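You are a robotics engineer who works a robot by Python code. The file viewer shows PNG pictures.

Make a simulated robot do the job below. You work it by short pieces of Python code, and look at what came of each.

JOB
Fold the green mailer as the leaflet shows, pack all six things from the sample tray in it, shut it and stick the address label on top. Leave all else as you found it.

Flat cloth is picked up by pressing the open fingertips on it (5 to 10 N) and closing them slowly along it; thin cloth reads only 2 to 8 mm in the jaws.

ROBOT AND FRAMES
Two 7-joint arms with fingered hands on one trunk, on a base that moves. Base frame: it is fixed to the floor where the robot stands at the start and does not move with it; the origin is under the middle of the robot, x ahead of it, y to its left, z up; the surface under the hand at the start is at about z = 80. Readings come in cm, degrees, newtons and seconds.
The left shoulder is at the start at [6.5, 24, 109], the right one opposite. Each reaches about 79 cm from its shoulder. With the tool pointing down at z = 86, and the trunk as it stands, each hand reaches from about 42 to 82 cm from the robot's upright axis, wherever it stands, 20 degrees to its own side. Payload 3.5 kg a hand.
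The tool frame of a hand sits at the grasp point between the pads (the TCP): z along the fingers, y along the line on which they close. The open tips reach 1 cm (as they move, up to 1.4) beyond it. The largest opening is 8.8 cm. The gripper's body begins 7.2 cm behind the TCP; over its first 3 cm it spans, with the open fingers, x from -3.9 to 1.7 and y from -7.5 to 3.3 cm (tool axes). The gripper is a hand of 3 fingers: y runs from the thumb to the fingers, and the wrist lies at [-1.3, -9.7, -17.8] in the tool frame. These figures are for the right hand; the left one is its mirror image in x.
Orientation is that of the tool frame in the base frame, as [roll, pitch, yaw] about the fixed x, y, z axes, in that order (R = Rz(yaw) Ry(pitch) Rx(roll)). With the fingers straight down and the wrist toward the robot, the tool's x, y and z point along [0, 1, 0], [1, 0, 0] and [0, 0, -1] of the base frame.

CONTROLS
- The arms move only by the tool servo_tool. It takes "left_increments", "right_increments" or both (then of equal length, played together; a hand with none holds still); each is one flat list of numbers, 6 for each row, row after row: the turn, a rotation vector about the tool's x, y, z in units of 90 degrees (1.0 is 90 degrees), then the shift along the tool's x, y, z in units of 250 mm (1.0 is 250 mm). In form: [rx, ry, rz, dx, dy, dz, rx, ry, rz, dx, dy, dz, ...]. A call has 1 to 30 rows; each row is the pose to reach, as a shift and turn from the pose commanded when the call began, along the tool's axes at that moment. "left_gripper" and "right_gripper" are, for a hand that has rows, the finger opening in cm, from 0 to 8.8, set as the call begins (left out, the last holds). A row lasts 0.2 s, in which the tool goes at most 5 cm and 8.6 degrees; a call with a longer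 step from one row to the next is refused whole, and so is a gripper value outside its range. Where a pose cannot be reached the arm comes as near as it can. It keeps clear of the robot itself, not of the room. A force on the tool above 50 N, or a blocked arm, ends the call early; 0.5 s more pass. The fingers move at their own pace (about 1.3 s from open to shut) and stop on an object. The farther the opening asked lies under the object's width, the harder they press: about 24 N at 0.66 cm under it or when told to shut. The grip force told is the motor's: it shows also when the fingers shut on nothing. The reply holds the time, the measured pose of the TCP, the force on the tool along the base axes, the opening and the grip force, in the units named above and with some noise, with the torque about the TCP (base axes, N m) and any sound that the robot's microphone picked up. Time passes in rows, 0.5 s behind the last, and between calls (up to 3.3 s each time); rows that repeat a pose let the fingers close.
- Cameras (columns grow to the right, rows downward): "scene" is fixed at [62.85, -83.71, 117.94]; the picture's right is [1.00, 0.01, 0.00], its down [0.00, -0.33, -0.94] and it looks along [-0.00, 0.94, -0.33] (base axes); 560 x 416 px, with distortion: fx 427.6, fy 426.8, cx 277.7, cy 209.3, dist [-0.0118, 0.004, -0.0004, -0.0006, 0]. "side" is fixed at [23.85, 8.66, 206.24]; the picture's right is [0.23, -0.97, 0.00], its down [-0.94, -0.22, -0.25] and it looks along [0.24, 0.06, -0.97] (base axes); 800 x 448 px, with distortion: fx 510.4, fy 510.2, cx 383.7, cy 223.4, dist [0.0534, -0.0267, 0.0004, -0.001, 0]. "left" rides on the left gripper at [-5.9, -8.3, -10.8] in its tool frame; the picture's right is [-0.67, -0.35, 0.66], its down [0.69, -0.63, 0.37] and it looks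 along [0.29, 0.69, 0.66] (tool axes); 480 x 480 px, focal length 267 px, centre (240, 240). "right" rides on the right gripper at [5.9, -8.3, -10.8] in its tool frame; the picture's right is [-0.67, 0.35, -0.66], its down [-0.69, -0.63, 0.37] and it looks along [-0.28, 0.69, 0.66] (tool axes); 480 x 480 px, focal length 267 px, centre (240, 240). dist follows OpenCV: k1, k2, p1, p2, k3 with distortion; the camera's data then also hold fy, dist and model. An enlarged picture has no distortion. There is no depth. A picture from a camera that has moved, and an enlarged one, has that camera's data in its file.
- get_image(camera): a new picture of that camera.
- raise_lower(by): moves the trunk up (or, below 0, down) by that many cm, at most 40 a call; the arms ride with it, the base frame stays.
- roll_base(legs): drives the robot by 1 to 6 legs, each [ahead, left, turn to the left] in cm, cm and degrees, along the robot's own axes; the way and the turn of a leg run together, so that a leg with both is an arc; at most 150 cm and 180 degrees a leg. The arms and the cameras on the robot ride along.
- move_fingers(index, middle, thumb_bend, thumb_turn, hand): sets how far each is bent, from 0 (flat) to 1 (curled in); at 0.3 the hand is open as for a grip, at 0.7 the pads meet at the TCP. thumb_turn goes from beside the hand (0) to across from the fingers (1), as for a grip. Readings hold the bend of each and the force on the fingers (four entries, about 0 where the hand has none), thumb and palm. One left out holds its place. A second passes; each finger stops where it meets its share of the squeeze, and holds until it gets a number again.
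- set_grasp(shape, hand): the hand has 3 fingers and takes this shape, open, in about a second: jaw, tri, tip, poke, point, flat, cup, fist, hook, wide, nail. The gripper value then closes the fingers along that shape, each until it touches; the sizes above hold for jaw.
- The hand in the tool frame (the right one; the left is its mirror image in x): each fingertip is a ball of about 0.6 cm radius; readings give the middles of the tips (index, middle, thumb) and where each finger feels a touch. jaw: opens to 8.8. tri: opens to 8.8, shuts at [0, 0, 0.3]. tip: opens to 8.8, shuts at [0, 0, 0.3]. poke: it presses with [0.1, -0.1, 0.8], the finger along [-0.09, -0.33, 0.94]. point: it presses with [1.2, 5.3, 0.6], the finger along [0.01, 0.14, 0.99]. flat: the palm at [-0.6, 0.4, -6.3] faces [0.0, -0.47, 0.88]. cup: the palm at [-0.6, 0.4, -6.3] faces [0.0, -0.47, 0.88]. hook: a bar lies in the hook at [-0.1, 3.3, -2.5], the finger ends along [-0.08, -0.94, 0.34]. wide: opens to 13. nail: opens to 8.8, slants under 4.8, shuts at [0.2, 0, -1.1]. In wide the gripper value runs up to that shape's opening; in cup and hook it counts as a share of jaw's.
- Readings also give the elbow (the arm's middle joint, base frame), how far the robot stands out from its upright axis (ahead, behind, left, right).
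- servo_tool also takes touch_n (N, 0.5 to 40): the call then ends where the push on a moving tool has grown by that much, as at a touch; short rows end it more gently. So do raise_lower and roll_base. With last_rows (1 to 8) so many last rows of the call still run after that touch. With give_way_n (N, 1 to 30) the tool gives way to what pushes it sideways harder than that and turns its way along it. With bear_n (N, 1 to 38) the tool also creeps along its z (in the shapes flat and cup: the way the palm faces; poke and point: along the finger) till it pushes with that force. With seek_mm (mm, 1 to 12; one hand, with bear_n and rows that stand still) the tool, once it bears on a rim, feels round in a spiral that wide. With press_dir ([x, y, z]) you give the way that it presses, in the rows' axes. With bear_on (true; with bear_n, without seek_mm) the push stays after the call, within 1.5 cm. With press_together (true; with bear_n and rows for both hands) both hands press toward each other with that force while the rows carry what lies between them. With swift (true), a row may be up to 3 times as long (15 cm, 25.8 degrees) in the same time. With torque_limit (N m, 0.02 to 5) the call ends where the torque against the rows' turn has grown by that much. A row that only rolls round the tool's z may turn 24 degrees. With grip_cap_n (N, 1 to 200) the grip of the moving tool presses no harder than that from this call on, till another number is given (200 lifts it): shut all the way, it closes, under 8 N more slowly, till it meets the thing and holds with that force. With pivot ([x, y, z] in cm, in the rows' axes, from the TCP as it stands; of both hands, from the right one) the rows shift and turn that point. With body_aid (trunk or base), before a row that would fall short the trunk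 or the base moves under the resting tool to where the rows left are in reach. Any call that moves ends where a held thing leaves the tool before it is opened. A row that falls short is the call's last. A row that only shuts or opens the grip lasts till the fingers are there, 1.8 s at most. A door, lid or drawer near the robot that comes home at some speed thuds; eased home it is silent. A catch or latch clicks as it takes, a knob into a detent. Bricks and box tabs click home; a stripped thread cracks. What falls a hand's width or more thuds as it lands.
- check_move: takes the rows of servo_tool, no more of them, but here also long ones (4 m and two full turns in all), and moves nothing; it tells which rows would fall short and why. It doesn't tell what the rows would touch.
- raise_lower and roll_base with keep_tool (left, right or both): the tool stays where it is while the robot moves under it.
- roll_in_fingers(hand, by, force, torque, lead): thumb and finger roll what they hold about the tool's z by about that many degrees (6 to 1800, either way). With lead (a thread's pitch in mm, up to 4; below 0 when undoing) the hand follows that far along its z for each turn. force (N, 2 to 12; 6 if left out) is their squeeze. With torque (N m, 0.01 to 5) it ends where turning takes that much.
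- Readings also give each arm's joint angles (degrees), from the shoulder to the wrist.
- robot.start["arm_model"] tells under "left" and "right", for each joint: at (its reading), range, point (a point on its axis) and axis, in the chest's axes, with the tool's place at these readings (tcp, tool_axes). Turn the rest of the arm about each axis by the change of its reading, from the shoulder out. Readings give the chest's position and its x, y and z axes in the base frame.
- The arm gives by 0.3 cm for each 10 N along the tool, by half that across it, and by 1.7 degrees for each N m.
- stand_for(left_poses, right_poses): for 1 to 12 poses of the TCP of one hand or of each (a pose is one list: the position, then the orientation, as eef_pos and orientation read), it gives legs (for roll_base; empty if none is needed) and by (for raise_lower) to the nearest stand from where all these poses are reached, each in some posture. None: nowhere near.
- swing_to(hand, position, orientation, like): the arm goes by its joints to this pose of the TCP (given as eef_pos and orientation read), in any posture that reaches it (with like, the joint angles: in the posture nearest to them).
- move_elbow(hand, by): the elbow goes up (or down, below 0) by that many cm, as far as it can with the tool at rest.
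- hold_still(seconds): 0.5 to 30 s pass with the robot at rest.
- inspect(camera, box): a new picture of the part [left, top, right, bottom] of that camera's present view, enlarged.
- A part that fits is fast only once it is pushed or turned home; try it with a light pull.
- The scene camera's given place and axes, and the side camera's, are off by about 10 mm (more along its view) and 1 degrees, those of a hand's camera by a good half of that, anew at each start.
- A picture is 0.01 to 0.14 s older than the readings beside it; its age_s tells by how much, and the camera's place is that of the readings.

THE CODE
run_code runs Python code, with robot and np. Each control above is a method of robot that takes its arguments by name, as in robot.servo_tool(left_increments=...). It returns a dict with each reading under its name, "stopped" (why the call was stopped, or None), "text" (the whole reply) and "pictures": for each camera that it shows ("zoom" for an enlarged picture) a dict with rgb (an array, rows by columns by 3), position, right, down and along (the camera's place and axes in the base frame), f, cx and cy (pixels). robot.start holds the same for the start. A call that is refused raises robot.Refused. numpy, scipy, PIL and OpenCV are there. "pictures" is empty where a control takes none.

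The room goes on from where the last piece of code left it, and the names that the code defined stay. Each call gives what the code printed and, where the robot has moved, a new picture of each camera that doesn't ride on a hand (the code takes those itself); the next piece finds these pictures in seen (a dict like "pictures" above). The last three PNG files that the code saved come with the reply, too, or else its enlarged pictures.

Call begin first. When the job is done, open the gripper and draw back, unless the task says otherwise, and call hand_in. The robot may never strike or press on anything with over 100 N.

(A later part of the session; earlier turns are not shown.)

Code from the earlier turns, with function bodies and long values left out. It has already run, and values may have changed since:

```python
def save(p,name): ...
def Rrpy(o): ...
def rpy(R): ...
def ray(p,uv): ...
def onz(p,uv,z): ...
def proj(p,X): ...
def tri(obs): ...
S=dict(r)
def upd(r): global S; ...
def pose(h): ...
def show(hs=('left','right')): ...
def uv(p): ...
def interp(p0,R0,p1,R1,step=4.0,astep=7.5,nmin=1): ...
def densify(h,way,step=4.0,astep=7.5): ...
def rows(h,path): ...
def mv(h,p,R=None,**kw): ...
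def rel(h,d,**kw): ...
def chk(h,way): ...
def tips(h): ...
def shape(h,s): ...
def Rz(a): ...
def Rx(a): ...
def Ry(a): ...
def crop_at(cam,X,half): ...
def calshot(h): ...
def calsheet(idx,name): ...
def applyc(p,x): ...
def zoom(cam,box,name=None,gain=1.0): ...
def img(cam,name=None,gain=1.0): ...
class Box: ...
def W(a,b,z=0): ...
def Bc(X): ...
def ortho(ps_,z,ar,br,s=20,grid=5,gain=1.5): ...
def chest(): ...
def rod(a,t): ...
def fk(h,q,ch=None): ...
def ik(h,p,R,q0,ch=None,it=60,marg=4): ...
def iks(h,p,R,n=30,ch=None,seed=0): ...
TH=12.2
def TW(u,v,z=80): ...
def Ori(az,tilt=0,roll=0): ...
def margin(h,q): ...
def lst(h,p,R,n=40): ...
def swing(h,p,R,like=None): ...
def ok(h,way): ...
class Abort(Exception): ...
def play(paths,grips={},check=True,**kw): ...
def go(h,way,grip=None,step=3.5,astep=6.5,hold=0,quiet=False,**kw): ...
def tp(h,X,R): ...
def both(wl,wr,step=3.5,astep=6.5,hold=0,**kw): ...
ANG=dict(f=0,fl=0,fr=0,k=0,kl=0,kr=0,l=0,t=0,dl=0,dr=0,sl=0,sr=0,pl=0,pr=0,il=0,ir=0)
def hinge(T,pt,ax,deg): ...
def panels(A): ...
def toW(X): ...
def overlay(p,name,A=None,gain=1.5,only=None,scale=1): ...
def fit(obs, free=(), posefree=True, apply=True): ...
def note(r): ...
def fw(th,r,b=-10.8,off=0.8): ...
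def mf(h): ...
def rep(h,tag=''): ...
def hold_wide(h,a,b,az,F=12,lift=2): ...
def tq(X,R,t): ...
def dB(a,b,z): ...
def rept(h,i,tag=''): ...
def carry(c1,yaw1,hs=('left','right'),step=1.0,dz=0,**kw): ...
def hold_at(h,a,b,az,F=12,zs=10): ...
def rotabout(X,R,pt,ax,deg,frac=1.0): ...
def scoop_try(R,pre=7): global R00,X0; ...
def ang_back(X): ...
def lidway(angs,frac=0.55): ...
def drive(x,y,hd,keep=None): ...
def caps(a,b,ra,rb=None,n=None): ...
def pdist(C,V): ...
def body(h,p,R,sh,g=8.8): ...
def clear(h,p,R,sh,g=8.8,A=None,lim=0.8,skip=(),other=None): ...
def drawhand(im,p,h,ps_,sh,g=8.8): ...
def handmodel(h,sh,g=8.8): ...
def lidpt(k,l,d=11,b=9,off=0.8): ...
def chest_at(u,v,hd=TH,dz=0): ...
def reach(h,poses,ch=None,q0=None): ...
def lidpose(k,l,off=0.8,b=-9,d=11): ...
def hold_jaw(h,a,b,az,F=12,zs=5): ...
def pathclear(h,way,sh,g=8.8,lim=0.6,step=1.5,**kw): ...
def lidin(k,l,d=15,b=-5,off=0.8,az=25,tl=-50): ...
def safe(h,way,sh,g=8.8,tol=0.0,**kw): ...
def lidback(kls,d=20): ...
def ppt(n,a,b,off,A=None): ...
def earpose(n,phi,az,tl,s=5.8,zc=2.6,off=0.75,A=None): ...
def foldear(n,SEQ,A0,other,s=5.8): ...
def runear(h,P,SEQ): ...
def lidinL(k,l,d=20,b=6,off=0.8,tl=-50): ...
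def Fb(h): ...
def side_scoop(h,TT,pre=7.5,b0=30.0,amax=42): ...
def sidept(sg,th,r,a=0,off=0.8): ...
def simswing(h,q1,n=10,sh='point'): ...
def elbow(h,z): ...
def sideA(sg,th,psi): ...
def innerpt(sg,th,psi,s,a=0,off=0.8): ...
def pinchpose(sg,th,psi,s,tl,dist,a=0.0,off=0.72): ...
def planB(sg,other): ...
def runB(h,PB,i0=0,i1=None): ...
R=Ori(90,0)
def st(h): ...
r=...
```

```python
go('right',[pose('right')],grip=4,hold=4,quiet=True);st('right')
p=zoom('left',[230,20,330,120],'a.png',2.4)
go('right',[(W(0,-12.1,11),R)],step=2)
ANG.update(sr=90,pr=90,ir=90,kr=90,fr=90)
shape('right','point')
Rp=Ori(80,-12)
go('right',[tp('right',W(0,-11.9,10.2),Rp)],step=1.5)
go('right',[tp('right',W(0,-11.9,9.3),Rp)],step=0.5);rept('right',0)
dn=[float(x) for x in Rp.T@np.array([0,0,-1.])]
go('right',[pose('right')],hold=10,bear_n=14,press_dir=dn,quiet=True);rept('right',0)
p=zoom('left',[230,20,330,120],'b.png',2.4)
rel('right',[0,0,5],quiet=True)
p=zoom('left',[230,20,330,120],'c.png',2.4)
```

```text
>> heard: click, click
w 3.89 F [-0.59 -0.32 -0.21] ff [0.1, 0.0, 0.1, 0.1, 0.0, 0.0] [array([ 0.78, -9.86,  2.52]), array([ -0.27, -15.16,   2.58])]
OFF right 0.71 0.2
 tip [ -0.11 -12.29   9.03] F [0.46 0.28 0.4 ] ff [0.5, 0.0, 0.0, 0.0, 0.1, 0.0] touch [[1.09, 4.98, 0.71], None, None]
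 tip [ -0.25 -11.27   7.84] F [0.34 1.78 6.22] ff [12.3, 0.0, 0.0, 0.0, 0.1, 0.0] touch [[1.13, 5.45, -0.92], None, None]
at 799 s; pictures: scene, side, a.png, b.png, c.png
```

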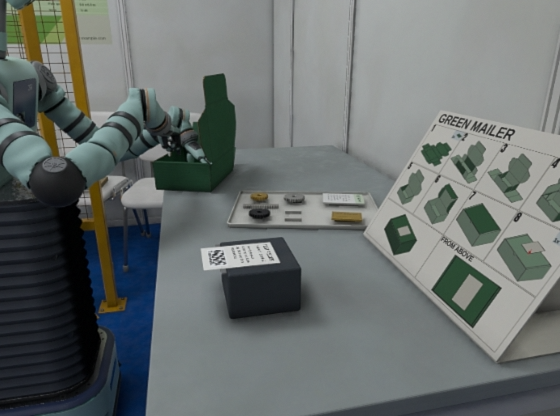

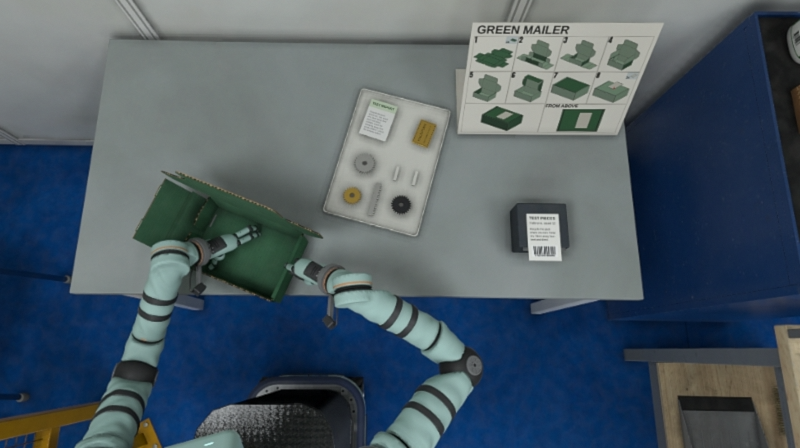

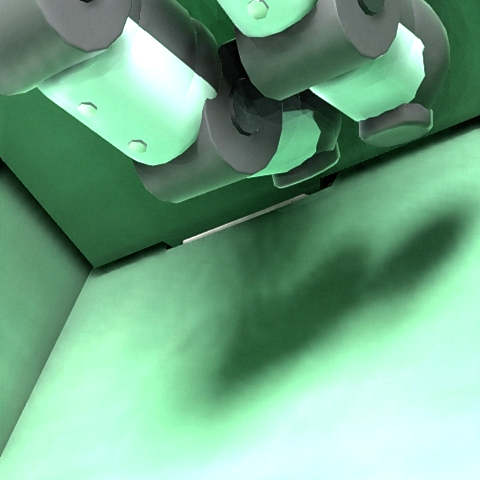

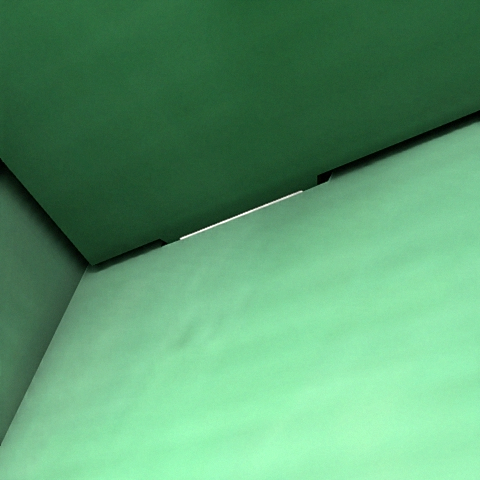

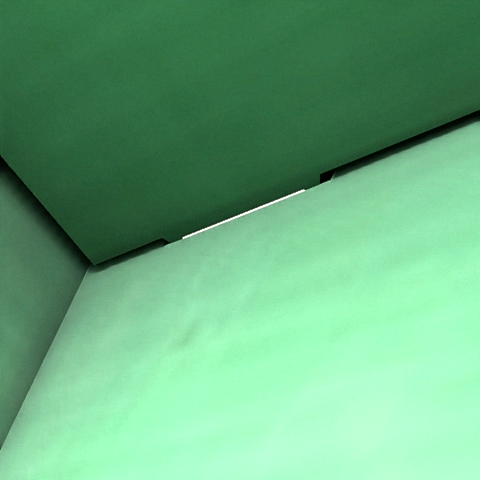

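```python
go('right',[(W(-5,-14,16),Ori(40,-5))])
shape('right','jaw')
p,R1=pose('left')
way=[(p+[0,0,2],R1),(W(-1.5,3.5,10),R1),(W(-6,6,15),Ori(-15,0))]
safe('left',way[1:],'wide',13,tol=-0.3);go('left',way)
shape('left','jaw')
pA=zoom('side',[110,150,400,340]);overlay(pA,'a.png')
aw=Bc(ppt('f',-8.15-5.8,7,0))[0]
wl=[(W(aw,9.3,14),Ori(-5,0)),(W(aw,9.3,5.9),Ori(-5,0))]
wr=[(W(aw,-9.0,14),Ori(5,0)),(W(aw,-9.0,5.9),Ori(5,0))]
safe('left',wl,'jaw',4.5);safe('right',wr,'jaw',4.5)
both(wl[:1],wr[:1],grips={'left':4.5,'right':4.5})
both(wl[1:],wr[1:],step=2)
both([pose('left')],[pose('right')],hold=9,grips={'left':0,'right':0},grip_cap_n=8);show()
carry(TW(41,13),TH+3,step=0.8);show()
both([pose('left')],[pose('right')],hold=5,grips={'left':4.5,'right':4.5},grip_cap_n=200)
both([(pose('left')[0]+[0,0,9],pose('left')[1])],[(pose('right')[0]+[0,0,9],pose('right')[1])])
pA=zoom('side',[90,150,320,310]);overlay(pA,'b.png')
```

```text
pathclear {('thumb', 'f'): (0.6, 4)}
OFF left 0.98 0.8
pathclear {}
pathclear {}
left p [32.22, 57.56, 85.73] o [179.8, 0.1, 76.2] F [0.1, 1.6, -0.2] w 0.01 ff [7.7, 0.9, 0.0, 0.0, 8.8, 0.0] elb [1.89, 68.64, 86.01]
right p [29.36, 39.41, 85.79] o [-179.6, 0.2, 85.8] F [-0.9, -1.3, -0.2] w 0.02 ff [8.0, 1.3, 0.0, 0.0, 8.9, 0.1] elb [31.21, 13.21, 109.69]
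left p [31.25, 55.1, 85.81] o [180.0, 0.1, 100.4] F [0.5, -0.4, 0.8] w 0.01 ff [7.8, 0.7, 0.1, 0.0, 8.3, 0.0] elb [2.76, 65.21, 84.48]
right p [35.95, 37.57, 85.98] o [-179.9, 0.2, 110.0] F [0.6, -0.2, 0.2] w 0.02 ff [8.5, 0.8, 0.1, 0.0, 9.5, 0.1] elb [31.58, 4.3, 104.94]
at 821 s; pictures: scene, side, a.png, b.png
```

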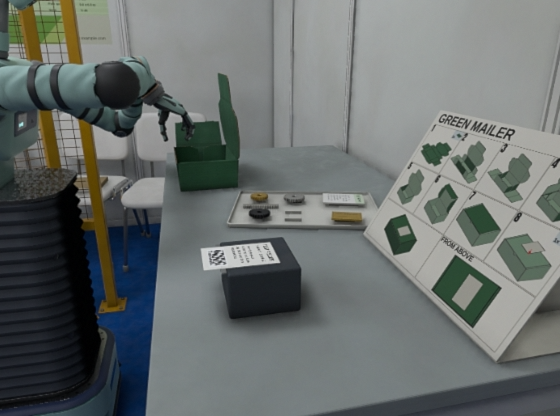

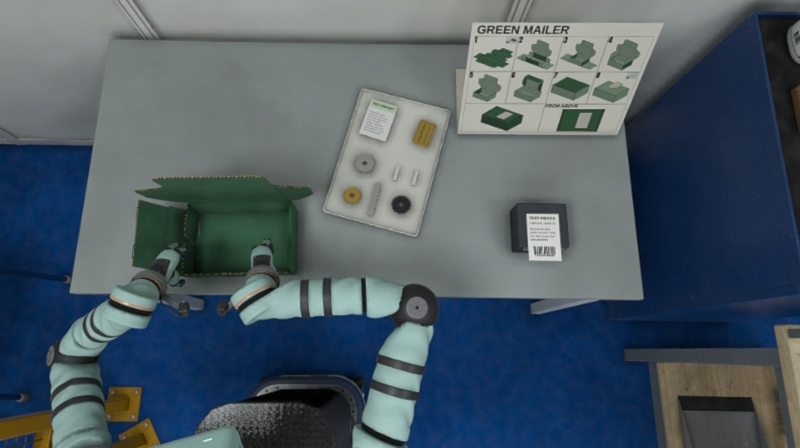

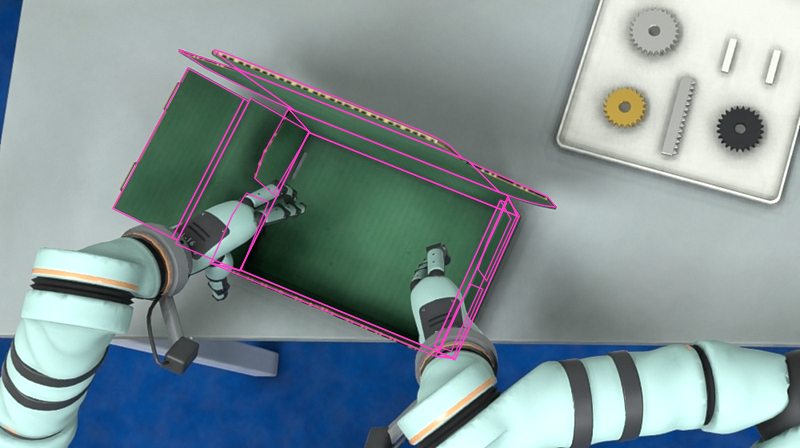

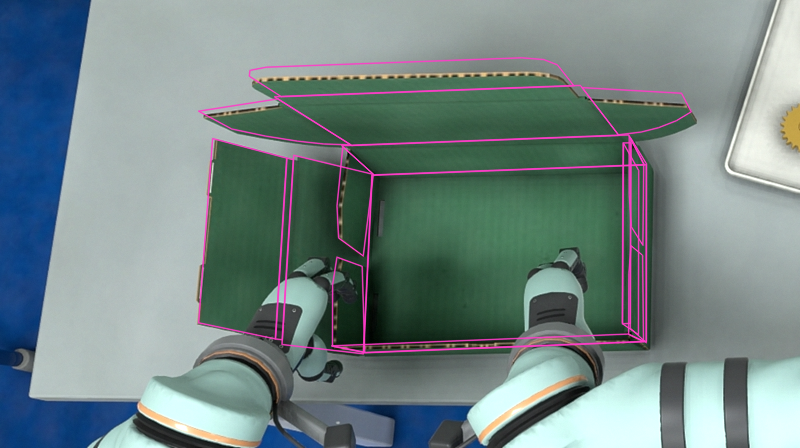

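```python
ANG.update(k=88,l=6)
fit([(pA,'il',2,(215,140)),(pA,'il',1,(199,325)),(pA,'base',1,(376,177)),(pA,'base',2,(652,167)),(pA,'base',3,(649,348)),(pA,'dr',5,(688,106)),(pA,'dl',5,(204,115))],['l','sl'])
mv('left',W(-9,14,22),Ori(-25,-25));shape('left','point');shape('right','wide')
R=Ori(45,-0.5)
way=[(W(-3,-5,13),R),(W(-1.5,-2.5,10),R),(W(-0.8,-2.5,2),R)]
safe('right',way,'wide',13,tol=-0.2);go('right',way,grip=13)
t=TW(46,-39);drive(t[0],t[1],TH,keep='both')
elbow('left',98)
hold_at('right',-0.8,-2.5,45,F=15,zs=1.5)
OR=body('right',*pose('right'),'wide',13)
way=[lidinL(88,6,d=14.5,off=2.5,tl=-42)];safe('left',way,'point',other=OR);go('left',way)
for l in (0,-10,-20,-30):
    q=lidinL(86,l,d=14.5,tl=-40-l*0.3)
    c=[x for x in clear('left',*q,'point',A=dict(k=86,l=l),other=OR,lim=0.2) if x[1] not in('tip','index')];
    if c: print(c);break
    go('left',[q],step=1,hold=2);rept('left',0,l)
    if np.linalg.norm(mf('left'))>3: break
p=zoom('scene',[130,50,330,200]);overlay(p,'a.png',A={**ANG,'k':86,'l':l})
go('left',way,step=1.5,hold=2)
p=zoom('scene',[130,50,330,200]);overlay(p,'b.png',A={**ANG,'k':86,'l':-5})
```

```text
d [-0.26 -0.48 -0.74] {'l': np.float64(5.9), 'sl': np.float64(56.3)} res cm [ 0.01 -0.01 -0.03 -0.09  0.09 -0.03 -0.06  0.25  0.   -0.1  -0.04 -0.13  0.02  0.12]
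box [41.63 47.99 80.  ] 14.46 uv [41.41 12.65]
pathclear {}
>> cut short: leg 1
[-11.11, 29.1, 13.0] None
left elbow [ -0.18 -22.5 ] 97.33 [35.6, 61.6, 1.7, 143.8, 80.6, -93.4, 66.2]
hold [array([3.81, 2.68, 0.99]), array([4.99, 1.88, 0.83]), array([-5.86, -7.53,  0.77])] [0.0, 8.5, 0.0, 0.0, 6.7, 0.0]
pathclear {}
0 tip [ 8.74  6.06 22.7 ] F [-0.43  0.36 -0.44] ff [0.9, 0.0, 0.0, 0.0, 0.0, 0.0] touch [[-0.87, 5.74, 0.41], None, None]
-10 tip [11.39  6.22 22.43] F [-0.82 -0.18  0.44] ff [1.1, 0.1, 0.0, 0.0, 0.0, 0.1] touch [[-0.9, 5.77, 0.42], None, None]
-20 tip [13.61  6.22 21.93] F [-0.75 -0.15  0.24] ff [1.2, 0.0, 0.1, 0.0, 0.0, 0.0] touch [[-0.84, 5.65, 0.43], None, None]
-30 tip [15.93  6.03 20.57] F [-1.51  0.28  0.9 ] ff [1.5, 0.0, 0.0, 0.0, 0.0, 0.0] touch [[-0.9, 5.79, 0.41], None, None]
at 843 s; pictures: scene, side, a.png, b.png
```

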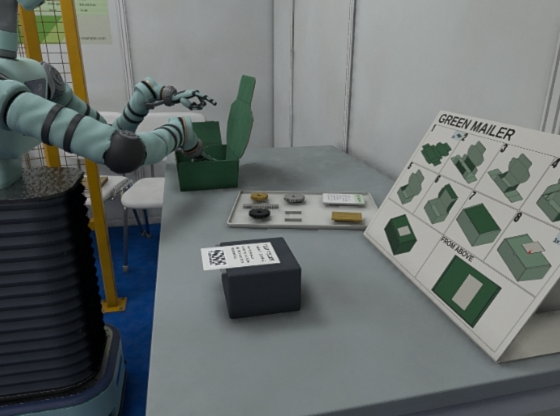

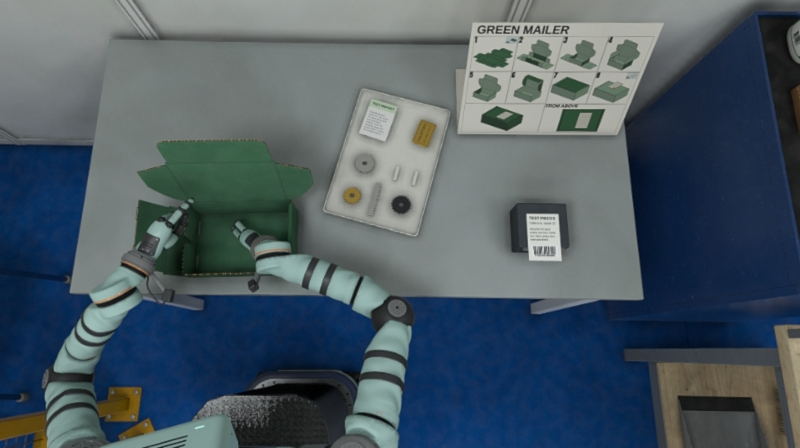

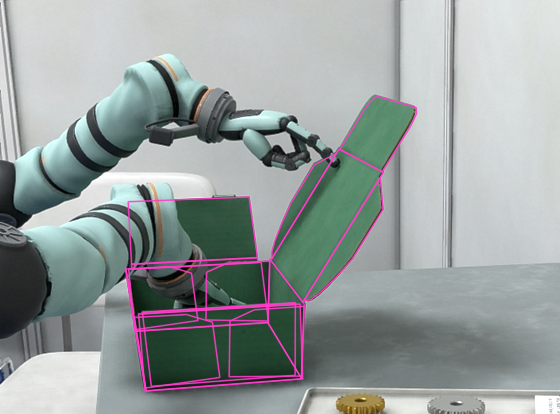

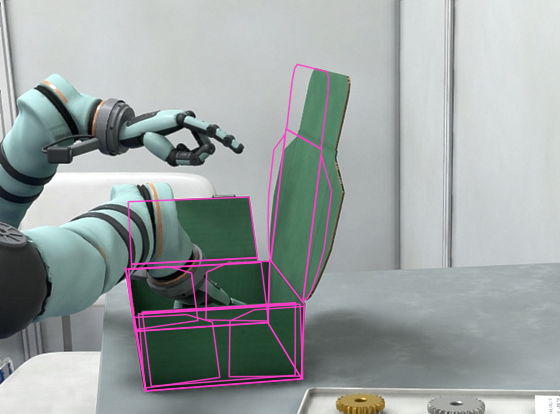

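```python
ANG.update(k=86,l=-11,sl=56,pl=5,il=5)
ASL=[(56,10,-38,2.5),(56,10,-38,.8),(72,12,-36,.8),(88,15,-35,.8),(90,30,-30,.8),(90,45,-25,.8),(90,60,-18,.8),(90,75,-10,.8),(90,90,0,.8),(90,102,8,.8),(90,114,16,.8),(90,128,28,.8)]
PA=[tp('left',innerpt(1,th,psi,5.6 if psi<120 else 5.9,a=-0.5,off=off),Ori(-82,tl)) for th,psi,tl,off in ASL]
for s_,q in zip(ASL,PA):
    c=[x for x in clear('left',*q,'point',A=sideA(1,*s_[:2]),other=OR) if x[1]!='tip']+[x for x in clear('right',*pose('right'),'wide',13,A=sideA(1,*s_[:2]),lim=1.0) if x[2]=='il']
    if c: print(s_,c)
way=[tp('left',W(0,15,23),Ori(-55,-35)),tp('left',W(-0.5,25,20),Ori(-80,-38)),tp('left',W(-0.5,25,13),Ori(-82,-38)),PA[0]]
safe('left',way,'point',other=OR);print(ok('left',way+PA));reach('left',way+PA[1::3])
```

```text
(56, 10, -38, 0.8) [(0.5, 'index', 'il')]
pathclear {}
True
left err 0.0 [ 29.  70.  -2. 107. 126. -53. -22.] elb [ -3. -25.] 100.0 sh-wr 39
left err 0.0 [  46.   54.    8.   62.  160. -121.  -30.] elb [  3. -18.] 97.0 sh-wr 53
left err 0.0 [  46.   49.    7.   53.  158. -126.  -39.] elb [  4. -17.] 95.0 sh-wr 55
left err 0.0 [  43.   46.    8.   59.  153. -120.  -40.] elb [  5. -18.] 93.0 sh-wr 54
left err 0.0 [  42.   45.    8.   63.  151. -117.  -38.] elb [  6. -18.] 93.0 sh-wr 53
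left err 0.0 [  44.   41.    1.   83.  134. -103.  -28.] elb [  8. -17.] 92.0 sh-wr 48
left err 0.0 [  51.   44.  -12.   88.  123. -105.  -15.] elb [  8. -14.] 95.0 sh-wr 46
left err 0.0 [  65.   46.  -32.   87.  117. -115.    1.] elb [ 10. -10.] 100.0 sh-wr 47
at 843 s; pictures: scene, side
```

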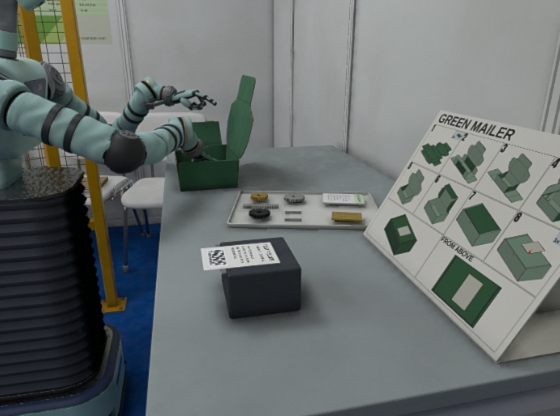

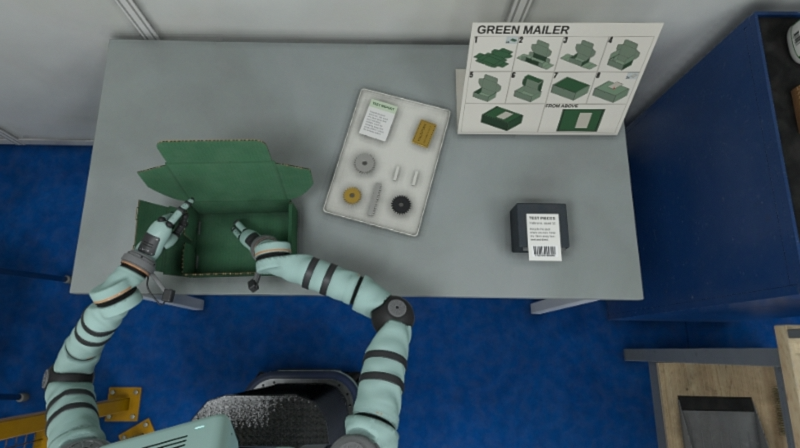

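```python
rel('right',[0,0,1.2],quiet=True)
hold_at('right',-0.6,-4.0,45,F=15,zs=1.0)
OR=body('right',*pose('right'),'wide',13)
go('left',way);print(uv(S['left_elbow']),S['left_elbow'][2])
for s_,q in list(zip(ASL,PA))[1:]:
    go('left',[q],step=0.7,hold=2);rept('left',0,s_[:2])
    if np.linalg.norm(mf('left'))>6: raise Abort('force')
A={**ANG,**sideA(1,90,128)}
pA=zoom('side',[110,170,320,300]);overlay(pA,'b.png',A=A)
go('left',[PA[-2],PA[-3],PA[-4],PA[-5],tp('left',W(-0.5,10,16),Ori(-82,-10)),tp('left',W(-0.5,19,17),Ori(-85,-15))],step=1.1)
ANG.update(sideA(1,67,83))
pA=zoom('side',[110,170,320,300]);overlay(pA,'c.png')
p=zoom('scene',[150,100,270,200]);overlay(p,'a.png',only=['sl','il'])
```

```text
hold [array([4.05, 1.28, 0.96]), array([5.21, 0.47, 0.86]), array([-5.51, -8.94,  0.83])] [0.0, 7.5, 0.0, 0.0, 7.2, 0.1]
[  4.87 -18.05] 93.45
(56, 10) tip [-0.51 20.6  12.13] F [-0.42 -0.02  0.25] ff [0.0, 0.0, 0.0, 0.0, 0.0, 0.1] touch None
(72, 12) tip [-0.51 16.65 13.93] F [ 0.18  0.08 -0.02] ff [0.4, 0.0, 0.1, 0.1, 0.0, 0.1] touch [[-1.65, 5.76, 0.37], None, None]
(88, 15) tip [-0.4  12.53 14.76] F [-0.06  0.43 -0.63] ff [0.4, 0.0, 0.0, 0.0, 0.0, 0.0] touch [[-1.54, 5.74, 0.39], None, None]
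(90, 30) tip [-0.73 10.36 14.05] F [-0.04  1.27  0.  ] ff [1.7, 0.0, 0.0, 0.0, 0.0, 0.1] touch [[-1.62, 5.71, 0.4], None, None]
(90, 45) tip [-0.55  9.07 13.54] F [0.02 1.78 0.55] ff [1.8, 0.0, 0.1, 0.1, 0.0, 0.0] touch [[-1.5, 5.79, 0.41], None, None]
(90, 60) tip [-0.51  7.78 12.28] F [0.05 1.04 1.64] ff [2.2, 0.0, 0.0, 0.0, 0.0, 0.0] touch [[-1.52, 5.71, 0.48], None, None]
(90, 75) tip [-0.64  6.97 11.19] F [-0.12  0.84  1.3 ] ff [1.6, 0.1, 0.0, 0.1, 0.1, 0.0] touch [[-1.34, 5.66, 0.39], None, None]
(90, 90) tip [-0.37  6.62  9.59] F [-0.86 -0.26  1.75] ff [2.0, 0.0, 0.0, 0.0, 0.0, 0.0] touch [[-1.28, 5.54, 0.46], None, None]
(90, 102) tip [-0.61  6.56  8.2 ] F [ 0.41 -0.52  1.01] ff [1.5, 0.0, 0.0, 0.1, 0.0, 0.0] touch [[-1.17, 5.21, 0.36], None, None]
(90, 114) tip [-0.62  6.72  7.25] F [ 0.78 -0.72  1.58] ff [1.9, 0.1, 0.1, 0.0, 0.0, 0.1] touch [[-1.25, 5.22, 0.37], None, None]
(90, 128) tip [-0.6   7.07  5.8 ] F [ 0.71 -0.24  1.57] ff [1.8, 0.0, 0.0, 0.0, 0.0, 0.1] touch [[-1.14, 5.13, 0.55], None, None]
at 871 s; pictures: scene, side, b.png, c.png, a.png
```

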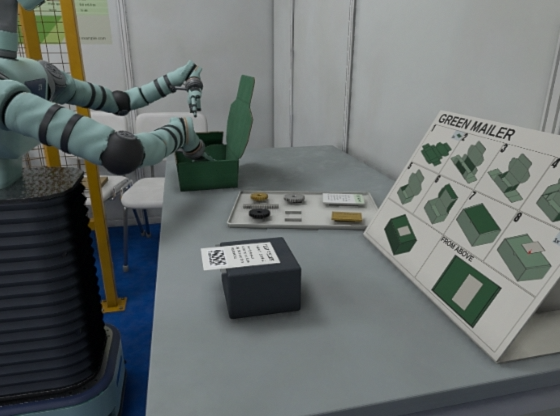

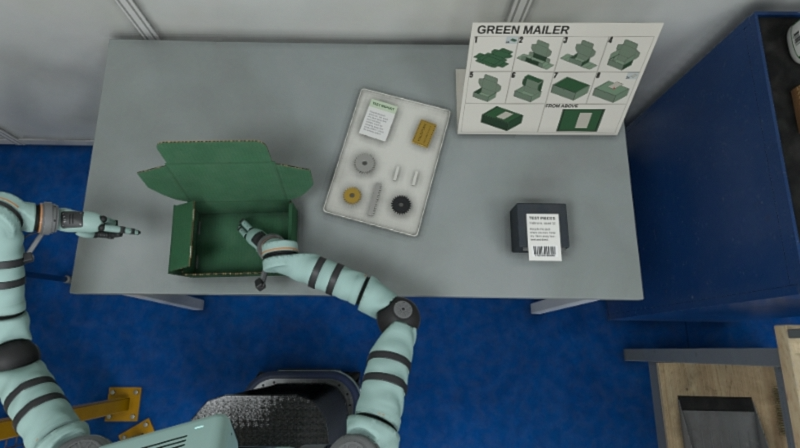

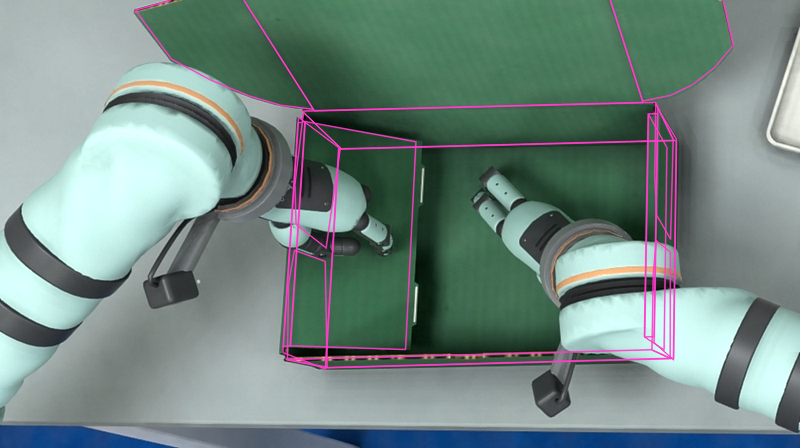

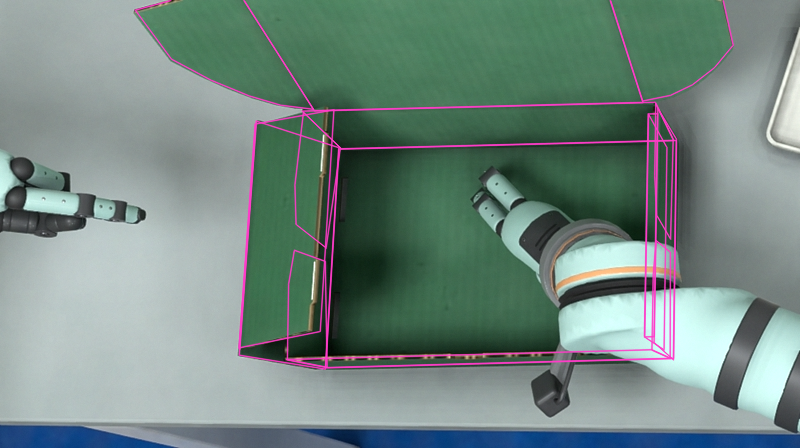

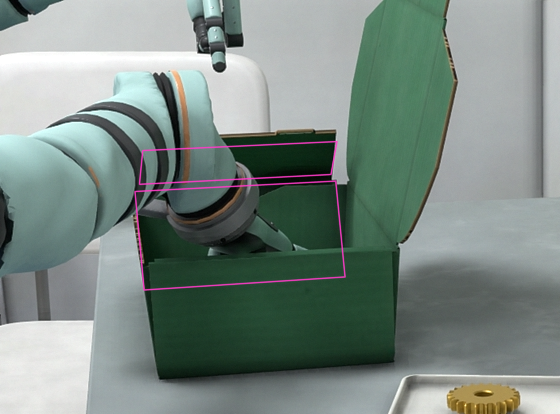

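```python
ANG.update(sideA(1,67,76))
shape('left','jaw')
BS=[(67,76,4.6,-30,10,2.8),(67,78,4.6,-30,10,.72),(80,80,4.6,-30,10,.72),(90,85,4.6,-28,10,.72),(90,102,4.6,-22,8.4,.72),(90,120,4.6,-14,6.7,.72),(90,138,4.8,-6,5.4,.72),(90,156,5.2,0,4.2,.72)]
PB=planB(1,OR);print(ok('left',[q for q,g in PB]))
safe('left',[PB[0][0]],'jaw')
runB('left',PB)
A={**ANG,**sideA(1,90,156)}
pA=zoom('side',[110,170,320,300]);overlay(pA,'b.png',A=A)
img('right','c.png',1.6)
```

```text
67 76 g 8.8 tcp [-0.   18.   11.03] thumb [-0.   22.23  8.35] []
67 78 g 8.8 tcp [-0.   16.62  9.25] thumb [-0.   20.85  6.57] [(-0.0, 'index', 'il'), (-0.0, 'middle', 'il')]
80 80 g 8.8 tcp [-0.   13.98  8.73] thumb [-0.   18.21  6.06] [(-0.0, 'index', 'il'), (-0.0, 'middle', 'il')]
90 85 g 8.8 tcp [-0.   12.09  7.8 ] thumb [-0.   16.41  5.27] [(-0.0, 'index', 'il'), (-0.0, 'middle', 'il')]
90 102 g 7.2 tcp [-0.   11.34  7.14] thumb [-0.   15.16  5.38] [(-0.0, 'index', 'il'), (-0.0, 'middle', 'il')]
90 120 g 5.5 tcp [ 0.   10.91  6.41] thumb [ 0.   14.11  5.41] [(-0.0, 'index', 'il'), (-0.0, 'middle', 'il')]
90 138 g 4.2 tcp [-0.   10.86  5.44] thumb [ 0.   13.53  4.96] [(-0.0, 'index', 'il'), (-0.0, 'middle', 'il'), (0.3, 'thumb', 'sl')]
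90 156 g 3.0 tcp [ 0.   11.19  4.26] thumb [-0.   13.29  4.06] [(-0.0, 'index', 'il'), (-0.0, 'middle', 'il'), (0.1, 'thumb', 'sl'), (0.2, 'thumb', 'fl'), (0.2, 'thumb', 'kl')]
True
pathclear {}
(67, 78) w 8.25 F [-0.61  0.05 -0.3 ] ff [0.0, 0.3, 0.0, 0.1, 0.0, 0.0] [array([ 1.01, 12.07, 11.46]), array([ 0.11, 20.9 ,  6.63])]
(80, 80) w 8.25 F [1.1  0.65 0.  ] ff [0.0, 0.4, 0.0, 0.1, 0.1, 0.0] [array([ 0.78,  9.45, 10.89]), array([-0.15, 18.28,  6.05])]
(90, 85) w 8.24 F [0.61 0.36 0.  ] ff [0.0, 0.6, 0.0, 0.1, 0.0, 0.1] [array([1.01, 7.52, 9.99]), array([ 0.1 , 16.53,  5.49])]
(90, 102) w 7.13 F [ 0.17 -0.2   1.16] ff [0.6, 0.4, 0.1, 0.0, 0.0, 0.0] [array([0.72, 7.09, 8.39]), array([-0.14, 15.07,  5.22])]
(90, 120) w 6.83 F [0.34 0.07 1.16] ff [1.0, 0.3, 0.1, 0.0, 0.1, 0.0] [array([0.9 , 6.8 , 6.95]), array([ 0.05, 14.29,  5.14])]
(90, 138) w 5.18 F [ 0.47 -0.3   1.45] ff [1.0, 0.9, 0.1, 0.1, 0.4, 0.0] [array([0.87, 7.23, 5.52]), array([-0.05, 13.61,  4.92])]
(90, 156) w 3.02 F [-0.94  3.98  2.16] ff [1.7, 0.8, 0.0, 0.0, 7.3, 0.0] [array([0.75, 9.16, 3.97]), array([-0.32, 13.18,  4.04])]
at 887 s; pictures: scene, side, b.png, c.png
```

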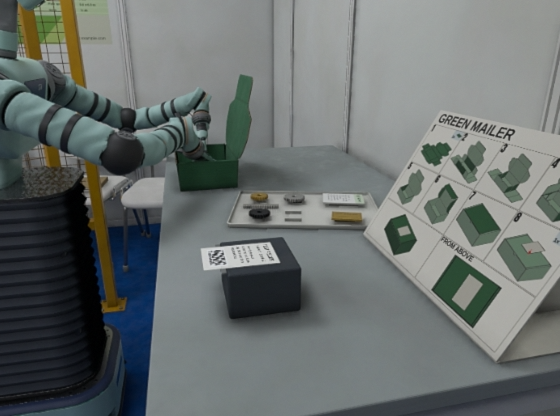

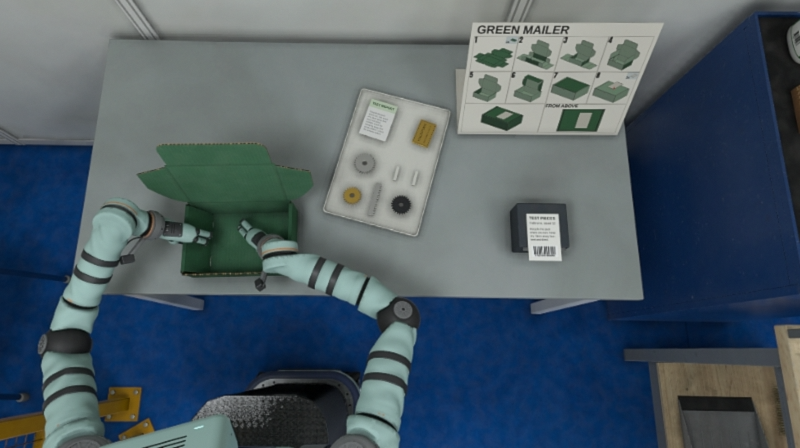

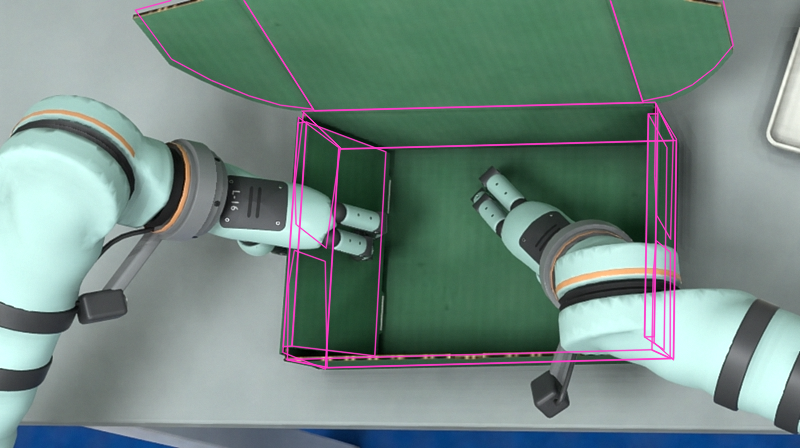

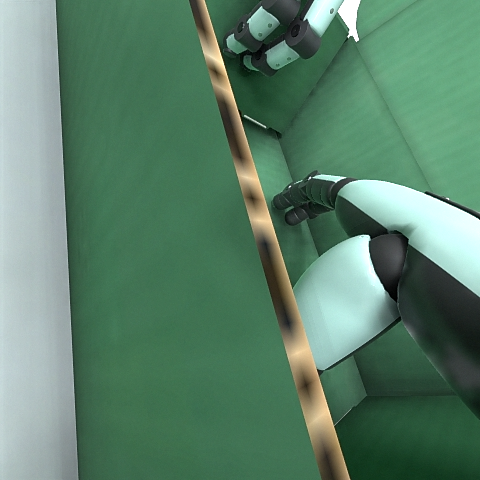

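```python
R=Ori(-90,0)
go('right',[pose('right')],hold=6,bear_n=25,bear_on=True,quiet=True)
go('left',[(W(0,11.55,3.9),R),(W(0,11.5,2.9),R)],step=0.4,quiet=True);st('left')
go('left',[(W(0,11.7,3.0),R)],grip=0.8,hold=3,grip_cap_n=24,quiet=True);st('left')
go('left',[(pose('left')[0]+dB(0,0.2,0.15),R)],hold=2,quiet=True);st('left')
go('left',[pose('left')],grip=0,hold=5,grip_cap_n=200,quiet=True);st('left')
for k in range(6):
    F=Fb('left')
    dz=0.1 if F[2]>-4 else 0
    db=0.18 if F[1]>-2 else 0
    go('left',[(pose('left')[0]+dB(0,db,dz),R)],hold=3,quiet=True);st('left')
    if S['left_grip_width']<1.06 and Fb('left')[1]<3: break
p=zoom('right',[215,70,315,170],'a.png',2.4)
```

```text
STOPPED stopped in row 5 (left hand): the held thing left the tool; the commanded pose is now the measured one
w 2.83 F [ 0.59 -1.7  -0.3 ] ff [1.0, 1.0, 0.0, 0.0, 0.1, 0.1] [array([0.96, 9.46, 2.77]), array([ 0.12, 13.63,  2.96])]
w 2.0 F [ 0.39 -1.66  1.22] ff [13.3, 6.3, 0.1, 0.1, 20.1, 0.0] [array([ 0.85, 10.15,  2.71]), array([-0.05, 13.29,  2.78])]
w 1.83 F [ 0.8  -1.13 -2.01] ff [12.5, 5.5, 0.0, 0.1, 17.1, 0.1] [array([ 0.92, 10.42,  2.8 ]), array([-0.06, 13.27,  3.05])]
w 1.45 F [ 0.3   0.23 -2.49] ff [12.0, 4.7, 0.0, 0.1, 18.9, 0.0] [array([ 0.76, 10.9 ,  3.  ]), array([-0.08, 13.22,  3.06])]
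>> heard: click, click
w 0.88 F [ 0.35  3.63 -3.99] ff [12.1, 4.8, 0.0, 0.1, 20.2, 0.0] [array([ 0.78, 11.48,  2.83]), array([-0.25, 13.27,  3.05])]
w 0.82 F [-0.27  0.3  -6.7 ] ff [13.0, 5.6, 0.0, 0.0, 18.5, 0.1] [array([ 0.88, 11.49,  2.72]), array([-0.11, 13.05,  2.91])]
at 897 s; pictures: scene, side, a.png
```

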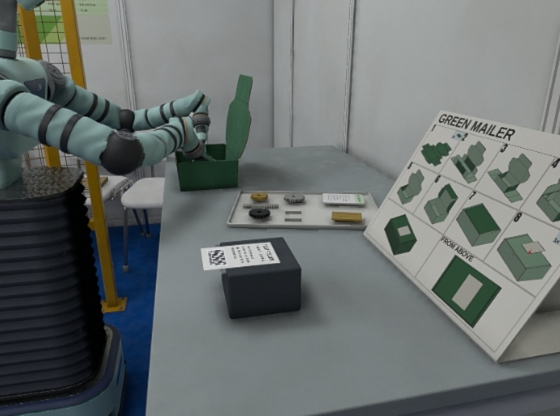

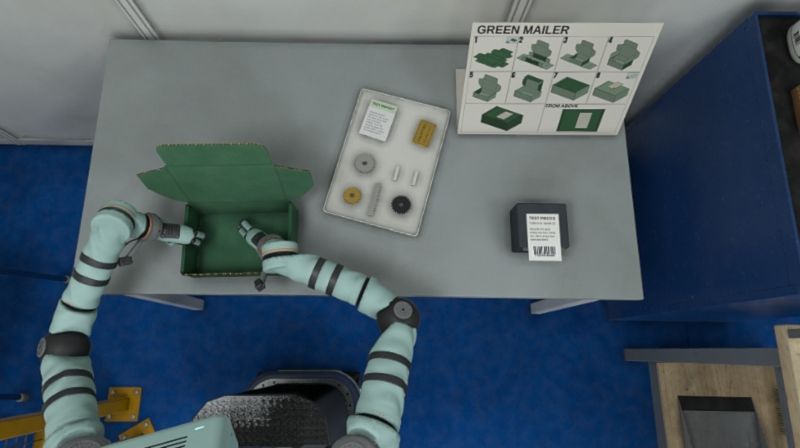

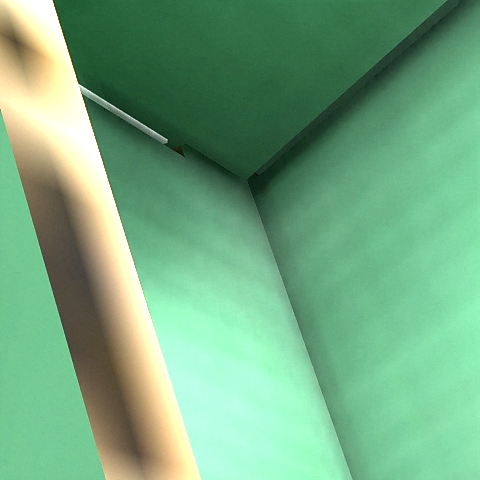

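```python
for k in range(7):
    go('left',[(pose('left')[0]+dB(0,0,-0.2),R)],hold=3,quiet=True);st('left')
    if Fb('left')[2]>10.5: break
p=zoom('right',[215,70,315,170],'a.png',2.4)
go('left',[pose('left')],grip=4,hold=4,quiet=True);st('left')
go('left',[(W(0,12.1,12),R)],step=2,quiet=True)
ANG.update(sl=90,pl=90,il=90,kl=90,fl=90)
p=zoom('right',[215,70,315,170],'b.png',2.4)
pA=zoom('side',[130,170,320,300],'c.png',1.6)
```

```text
w 0.75 F [-0.59  1.53 -2.9 ] ff [17.2, 4.2, 0.0, 0.1, 22.0, 0.0] [array([ 1.05, 11.35,  2.87]), array([-0.08, 13.09,  3.13])]
w 0.83 F [-0.02  2.4   1.04] ff [13.1, 5.3, 0.1, 0.0, 20.6, 0.0] [array([ 0.69, 11.41,  2.86]), array([-0.16, 13.14,  2.98])]
w 0.76 F [0.45 3.08 5.4 ] ff [12.9, 5.3, 0.0, 0.1, 21.1, 0.0] [array([ 0.92, 11.5 ,  2.85]), array([ 0.  , 13.12,  2.92])]
w 0.77 F [1.66 3.76 9.5 ] ff [13.1, 5.6, 0.0, 0.1, 22.5, 0.0] [array([ 0.92, 11.49,  2.8 ]), array([-0.05, 13.08,  2.91])]
w 0.77 F [ 1.32  2.55 11.92] ff [13.3, 5.7, 0.0, 0.0, 21.9, 0.0] [array([ 0.9 , 11.47,  2.75]), array([-0.06, 13.06,  2.86])]
>> heard: click, click
w 3.95 F [-0.1   0.06 -0.04] ff [0.1, 0.0, 0.1, 0.0, 0.0, 0.0] [array([0.87, 9.79, 2.74]), array([ 0.01, 15.08,  2.76])]
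at 908 s; pictures: scene, side, a.png, b.png, c.png
```

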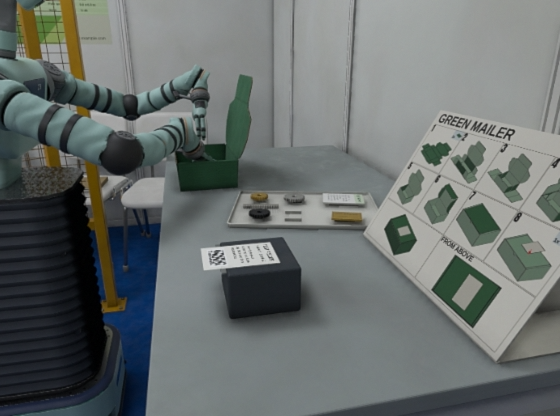

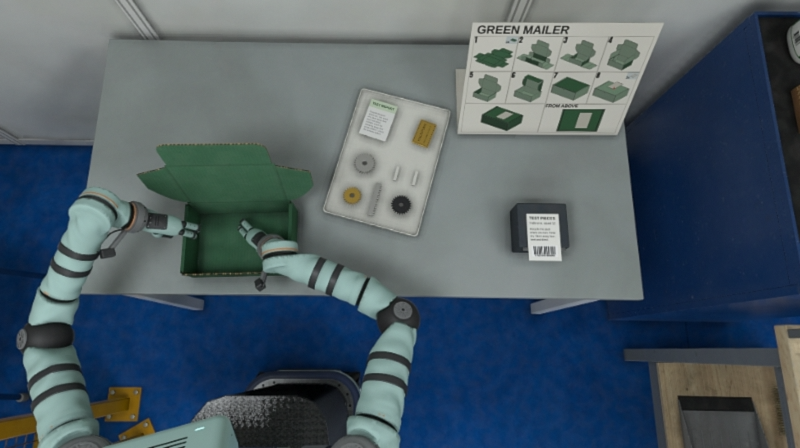

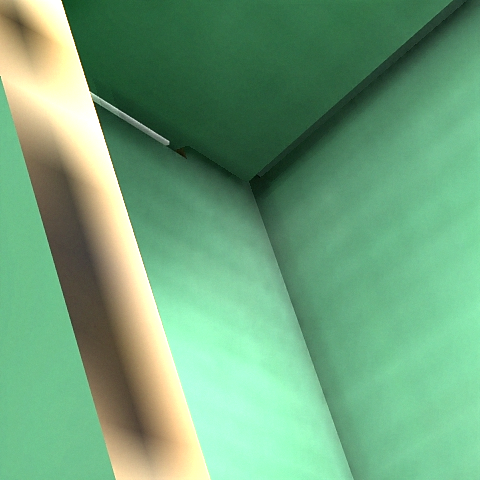

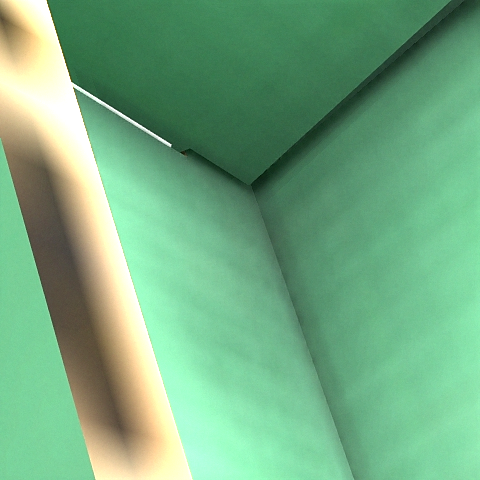

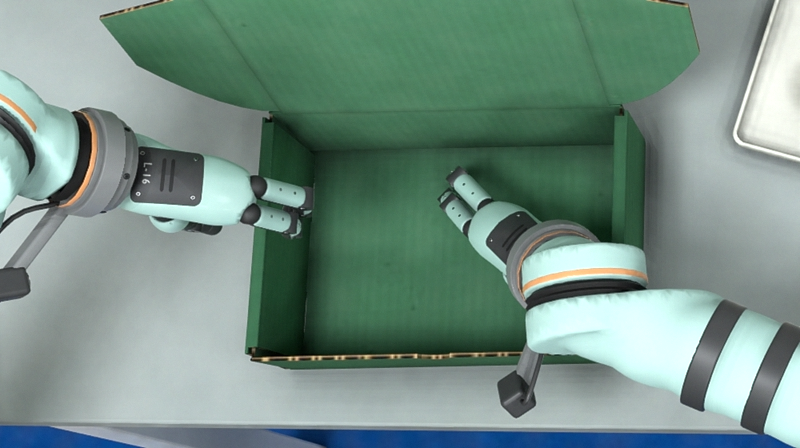

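```python
import inspect as _i
show()
p=img('side','a.png'); p2=img('scene','b.png')
zoom('side',[315,80,465,245],'c.png')
```

```text
left p [38.49, 59.54, 91.35] o [-179.5, -0.2, 14.7] F [0.9, -0.2, 0.8] w 3.95 ff [0.0, 0.1, 0.0, 0.1, 0.0, 0.0] elb [11.46, 75.36, 99.21]
right p [42.1, 44.06, 79.52] o [178.7, 0.0, 149.4] F [-0.2, -0.7, 24.9] w 12.99 ff [0.1, 14.2, 0.0, 0.0, 10.7, 0.0] elb [30.7, 6.85, 97.42]
at 908 s; pictures: a.png, b.png, c.png
```

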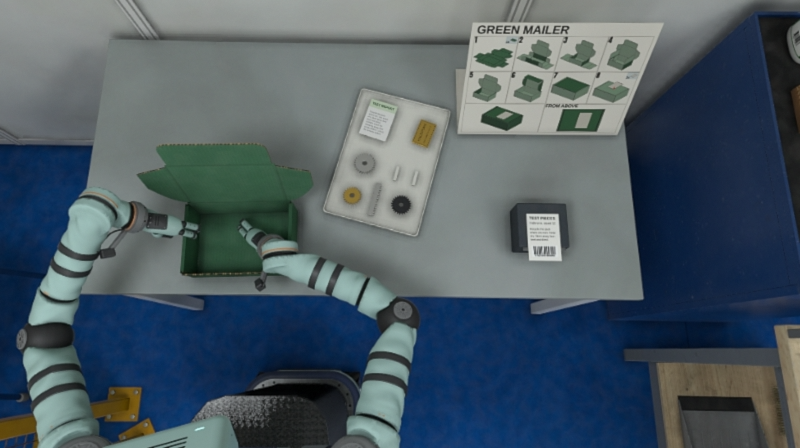

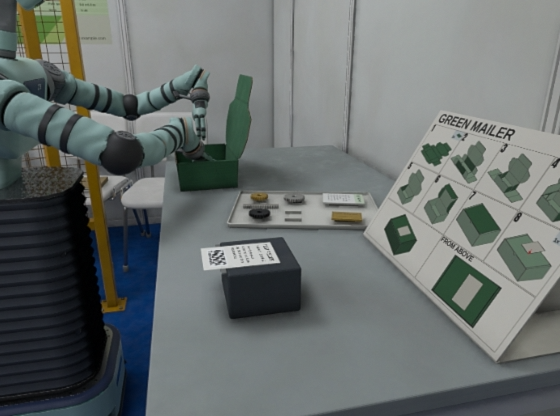

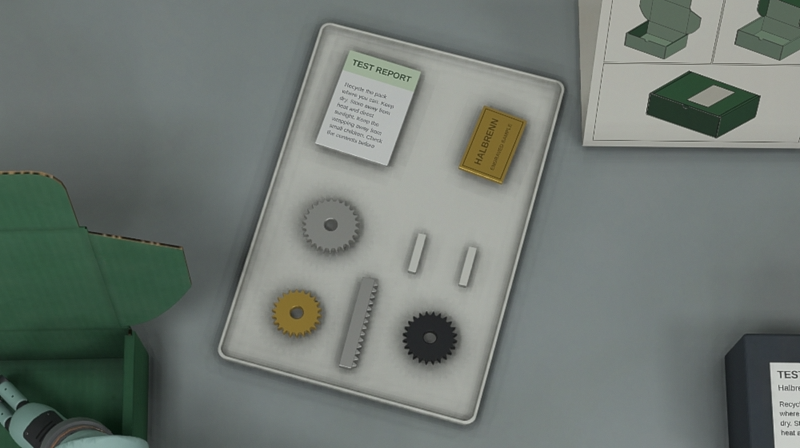

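```python
zA=zoom('scene',[225,180,305,235],'a.png',gain=1.3)
zB=zoom('scene',[295,180,375,235],'b.png',gain=1.3)
zC=zoom('side',[325,140,430,230],'c.png',gain=1.2)
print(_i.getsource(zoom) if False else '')
print(zA.keys(), zA['rgb'].shape, zC['rgb'].shape)
```

```text
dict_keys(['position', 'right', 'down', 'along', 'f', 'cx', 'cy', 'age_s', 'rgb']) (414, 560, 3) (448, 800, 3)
at 908 s; pictures: a.png, b.png, c.png
```

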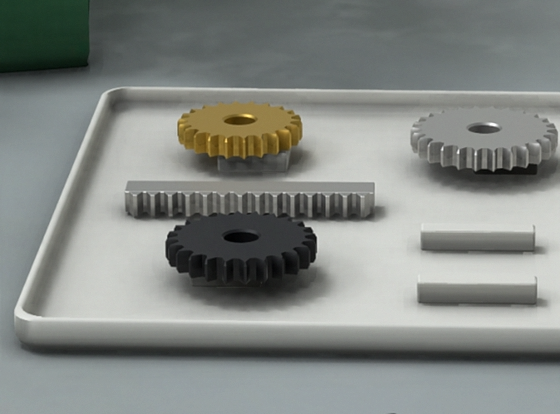

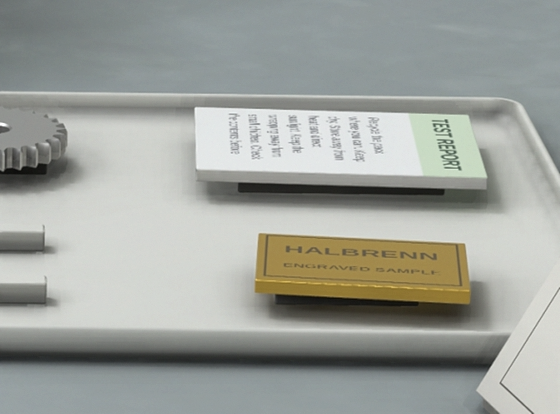

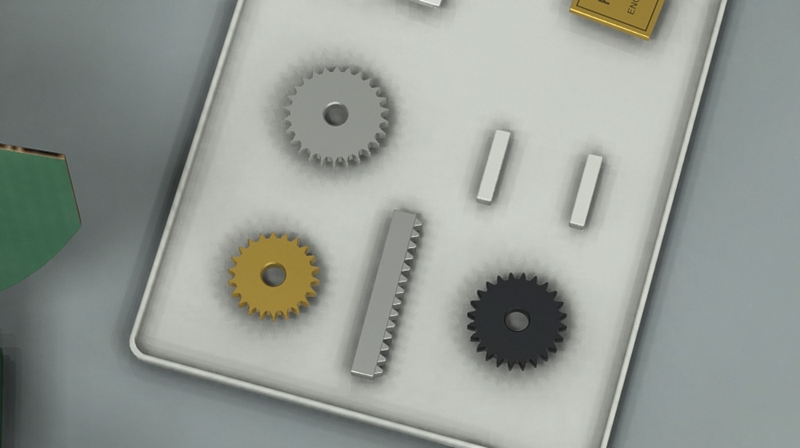

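```python
zD=zoom('side',[350,85,450,165],'d.png',gain=1.2)
def T(*o):
    r=tri(list(o)); return r
print(T((zA,(240,120)),(zC,(273,274))))
print(T((zA,(484,128)),(zC,(336,113))))
print(T((zA,(240,236)),(zC,(517,320))))
print('rack', T((zA,(128,181)),(zC,(351,371))), T((zA,(374,183)),(zC,(395,209))))
print('bar', T((zA,(421,226)),(zC,(477,200))), T((zA,(534,227)),(zC,(497,130))))
```

```text
(array([59.39, 24.94, 81.92]), [0.05364684852033372, 0.05364684852032078])
(array([68.57, 23.8 , 81.96]), [0.007847745591034629, 0.007847745591036539])
(array([59.8 , 12.22, 81.98]), [0.06970821749351733, 0.0697082174935039])
rack (array([55.48, 19.92, 81.25]), [0.07963642175134605, 0.07963642175134357]) (array([64.41, 19.69, 81.24]), [0.03536661181591364, 0.03536661181592379])
bar (array([65.96, 15.67, 81.04]), [0.08662737158623927, 0.08662737158626774]) (array([69.92, 15.48, 81.07]), [0.05549447713741958, 0.0554944771374141])
at 908 s; pictures: d.png
```

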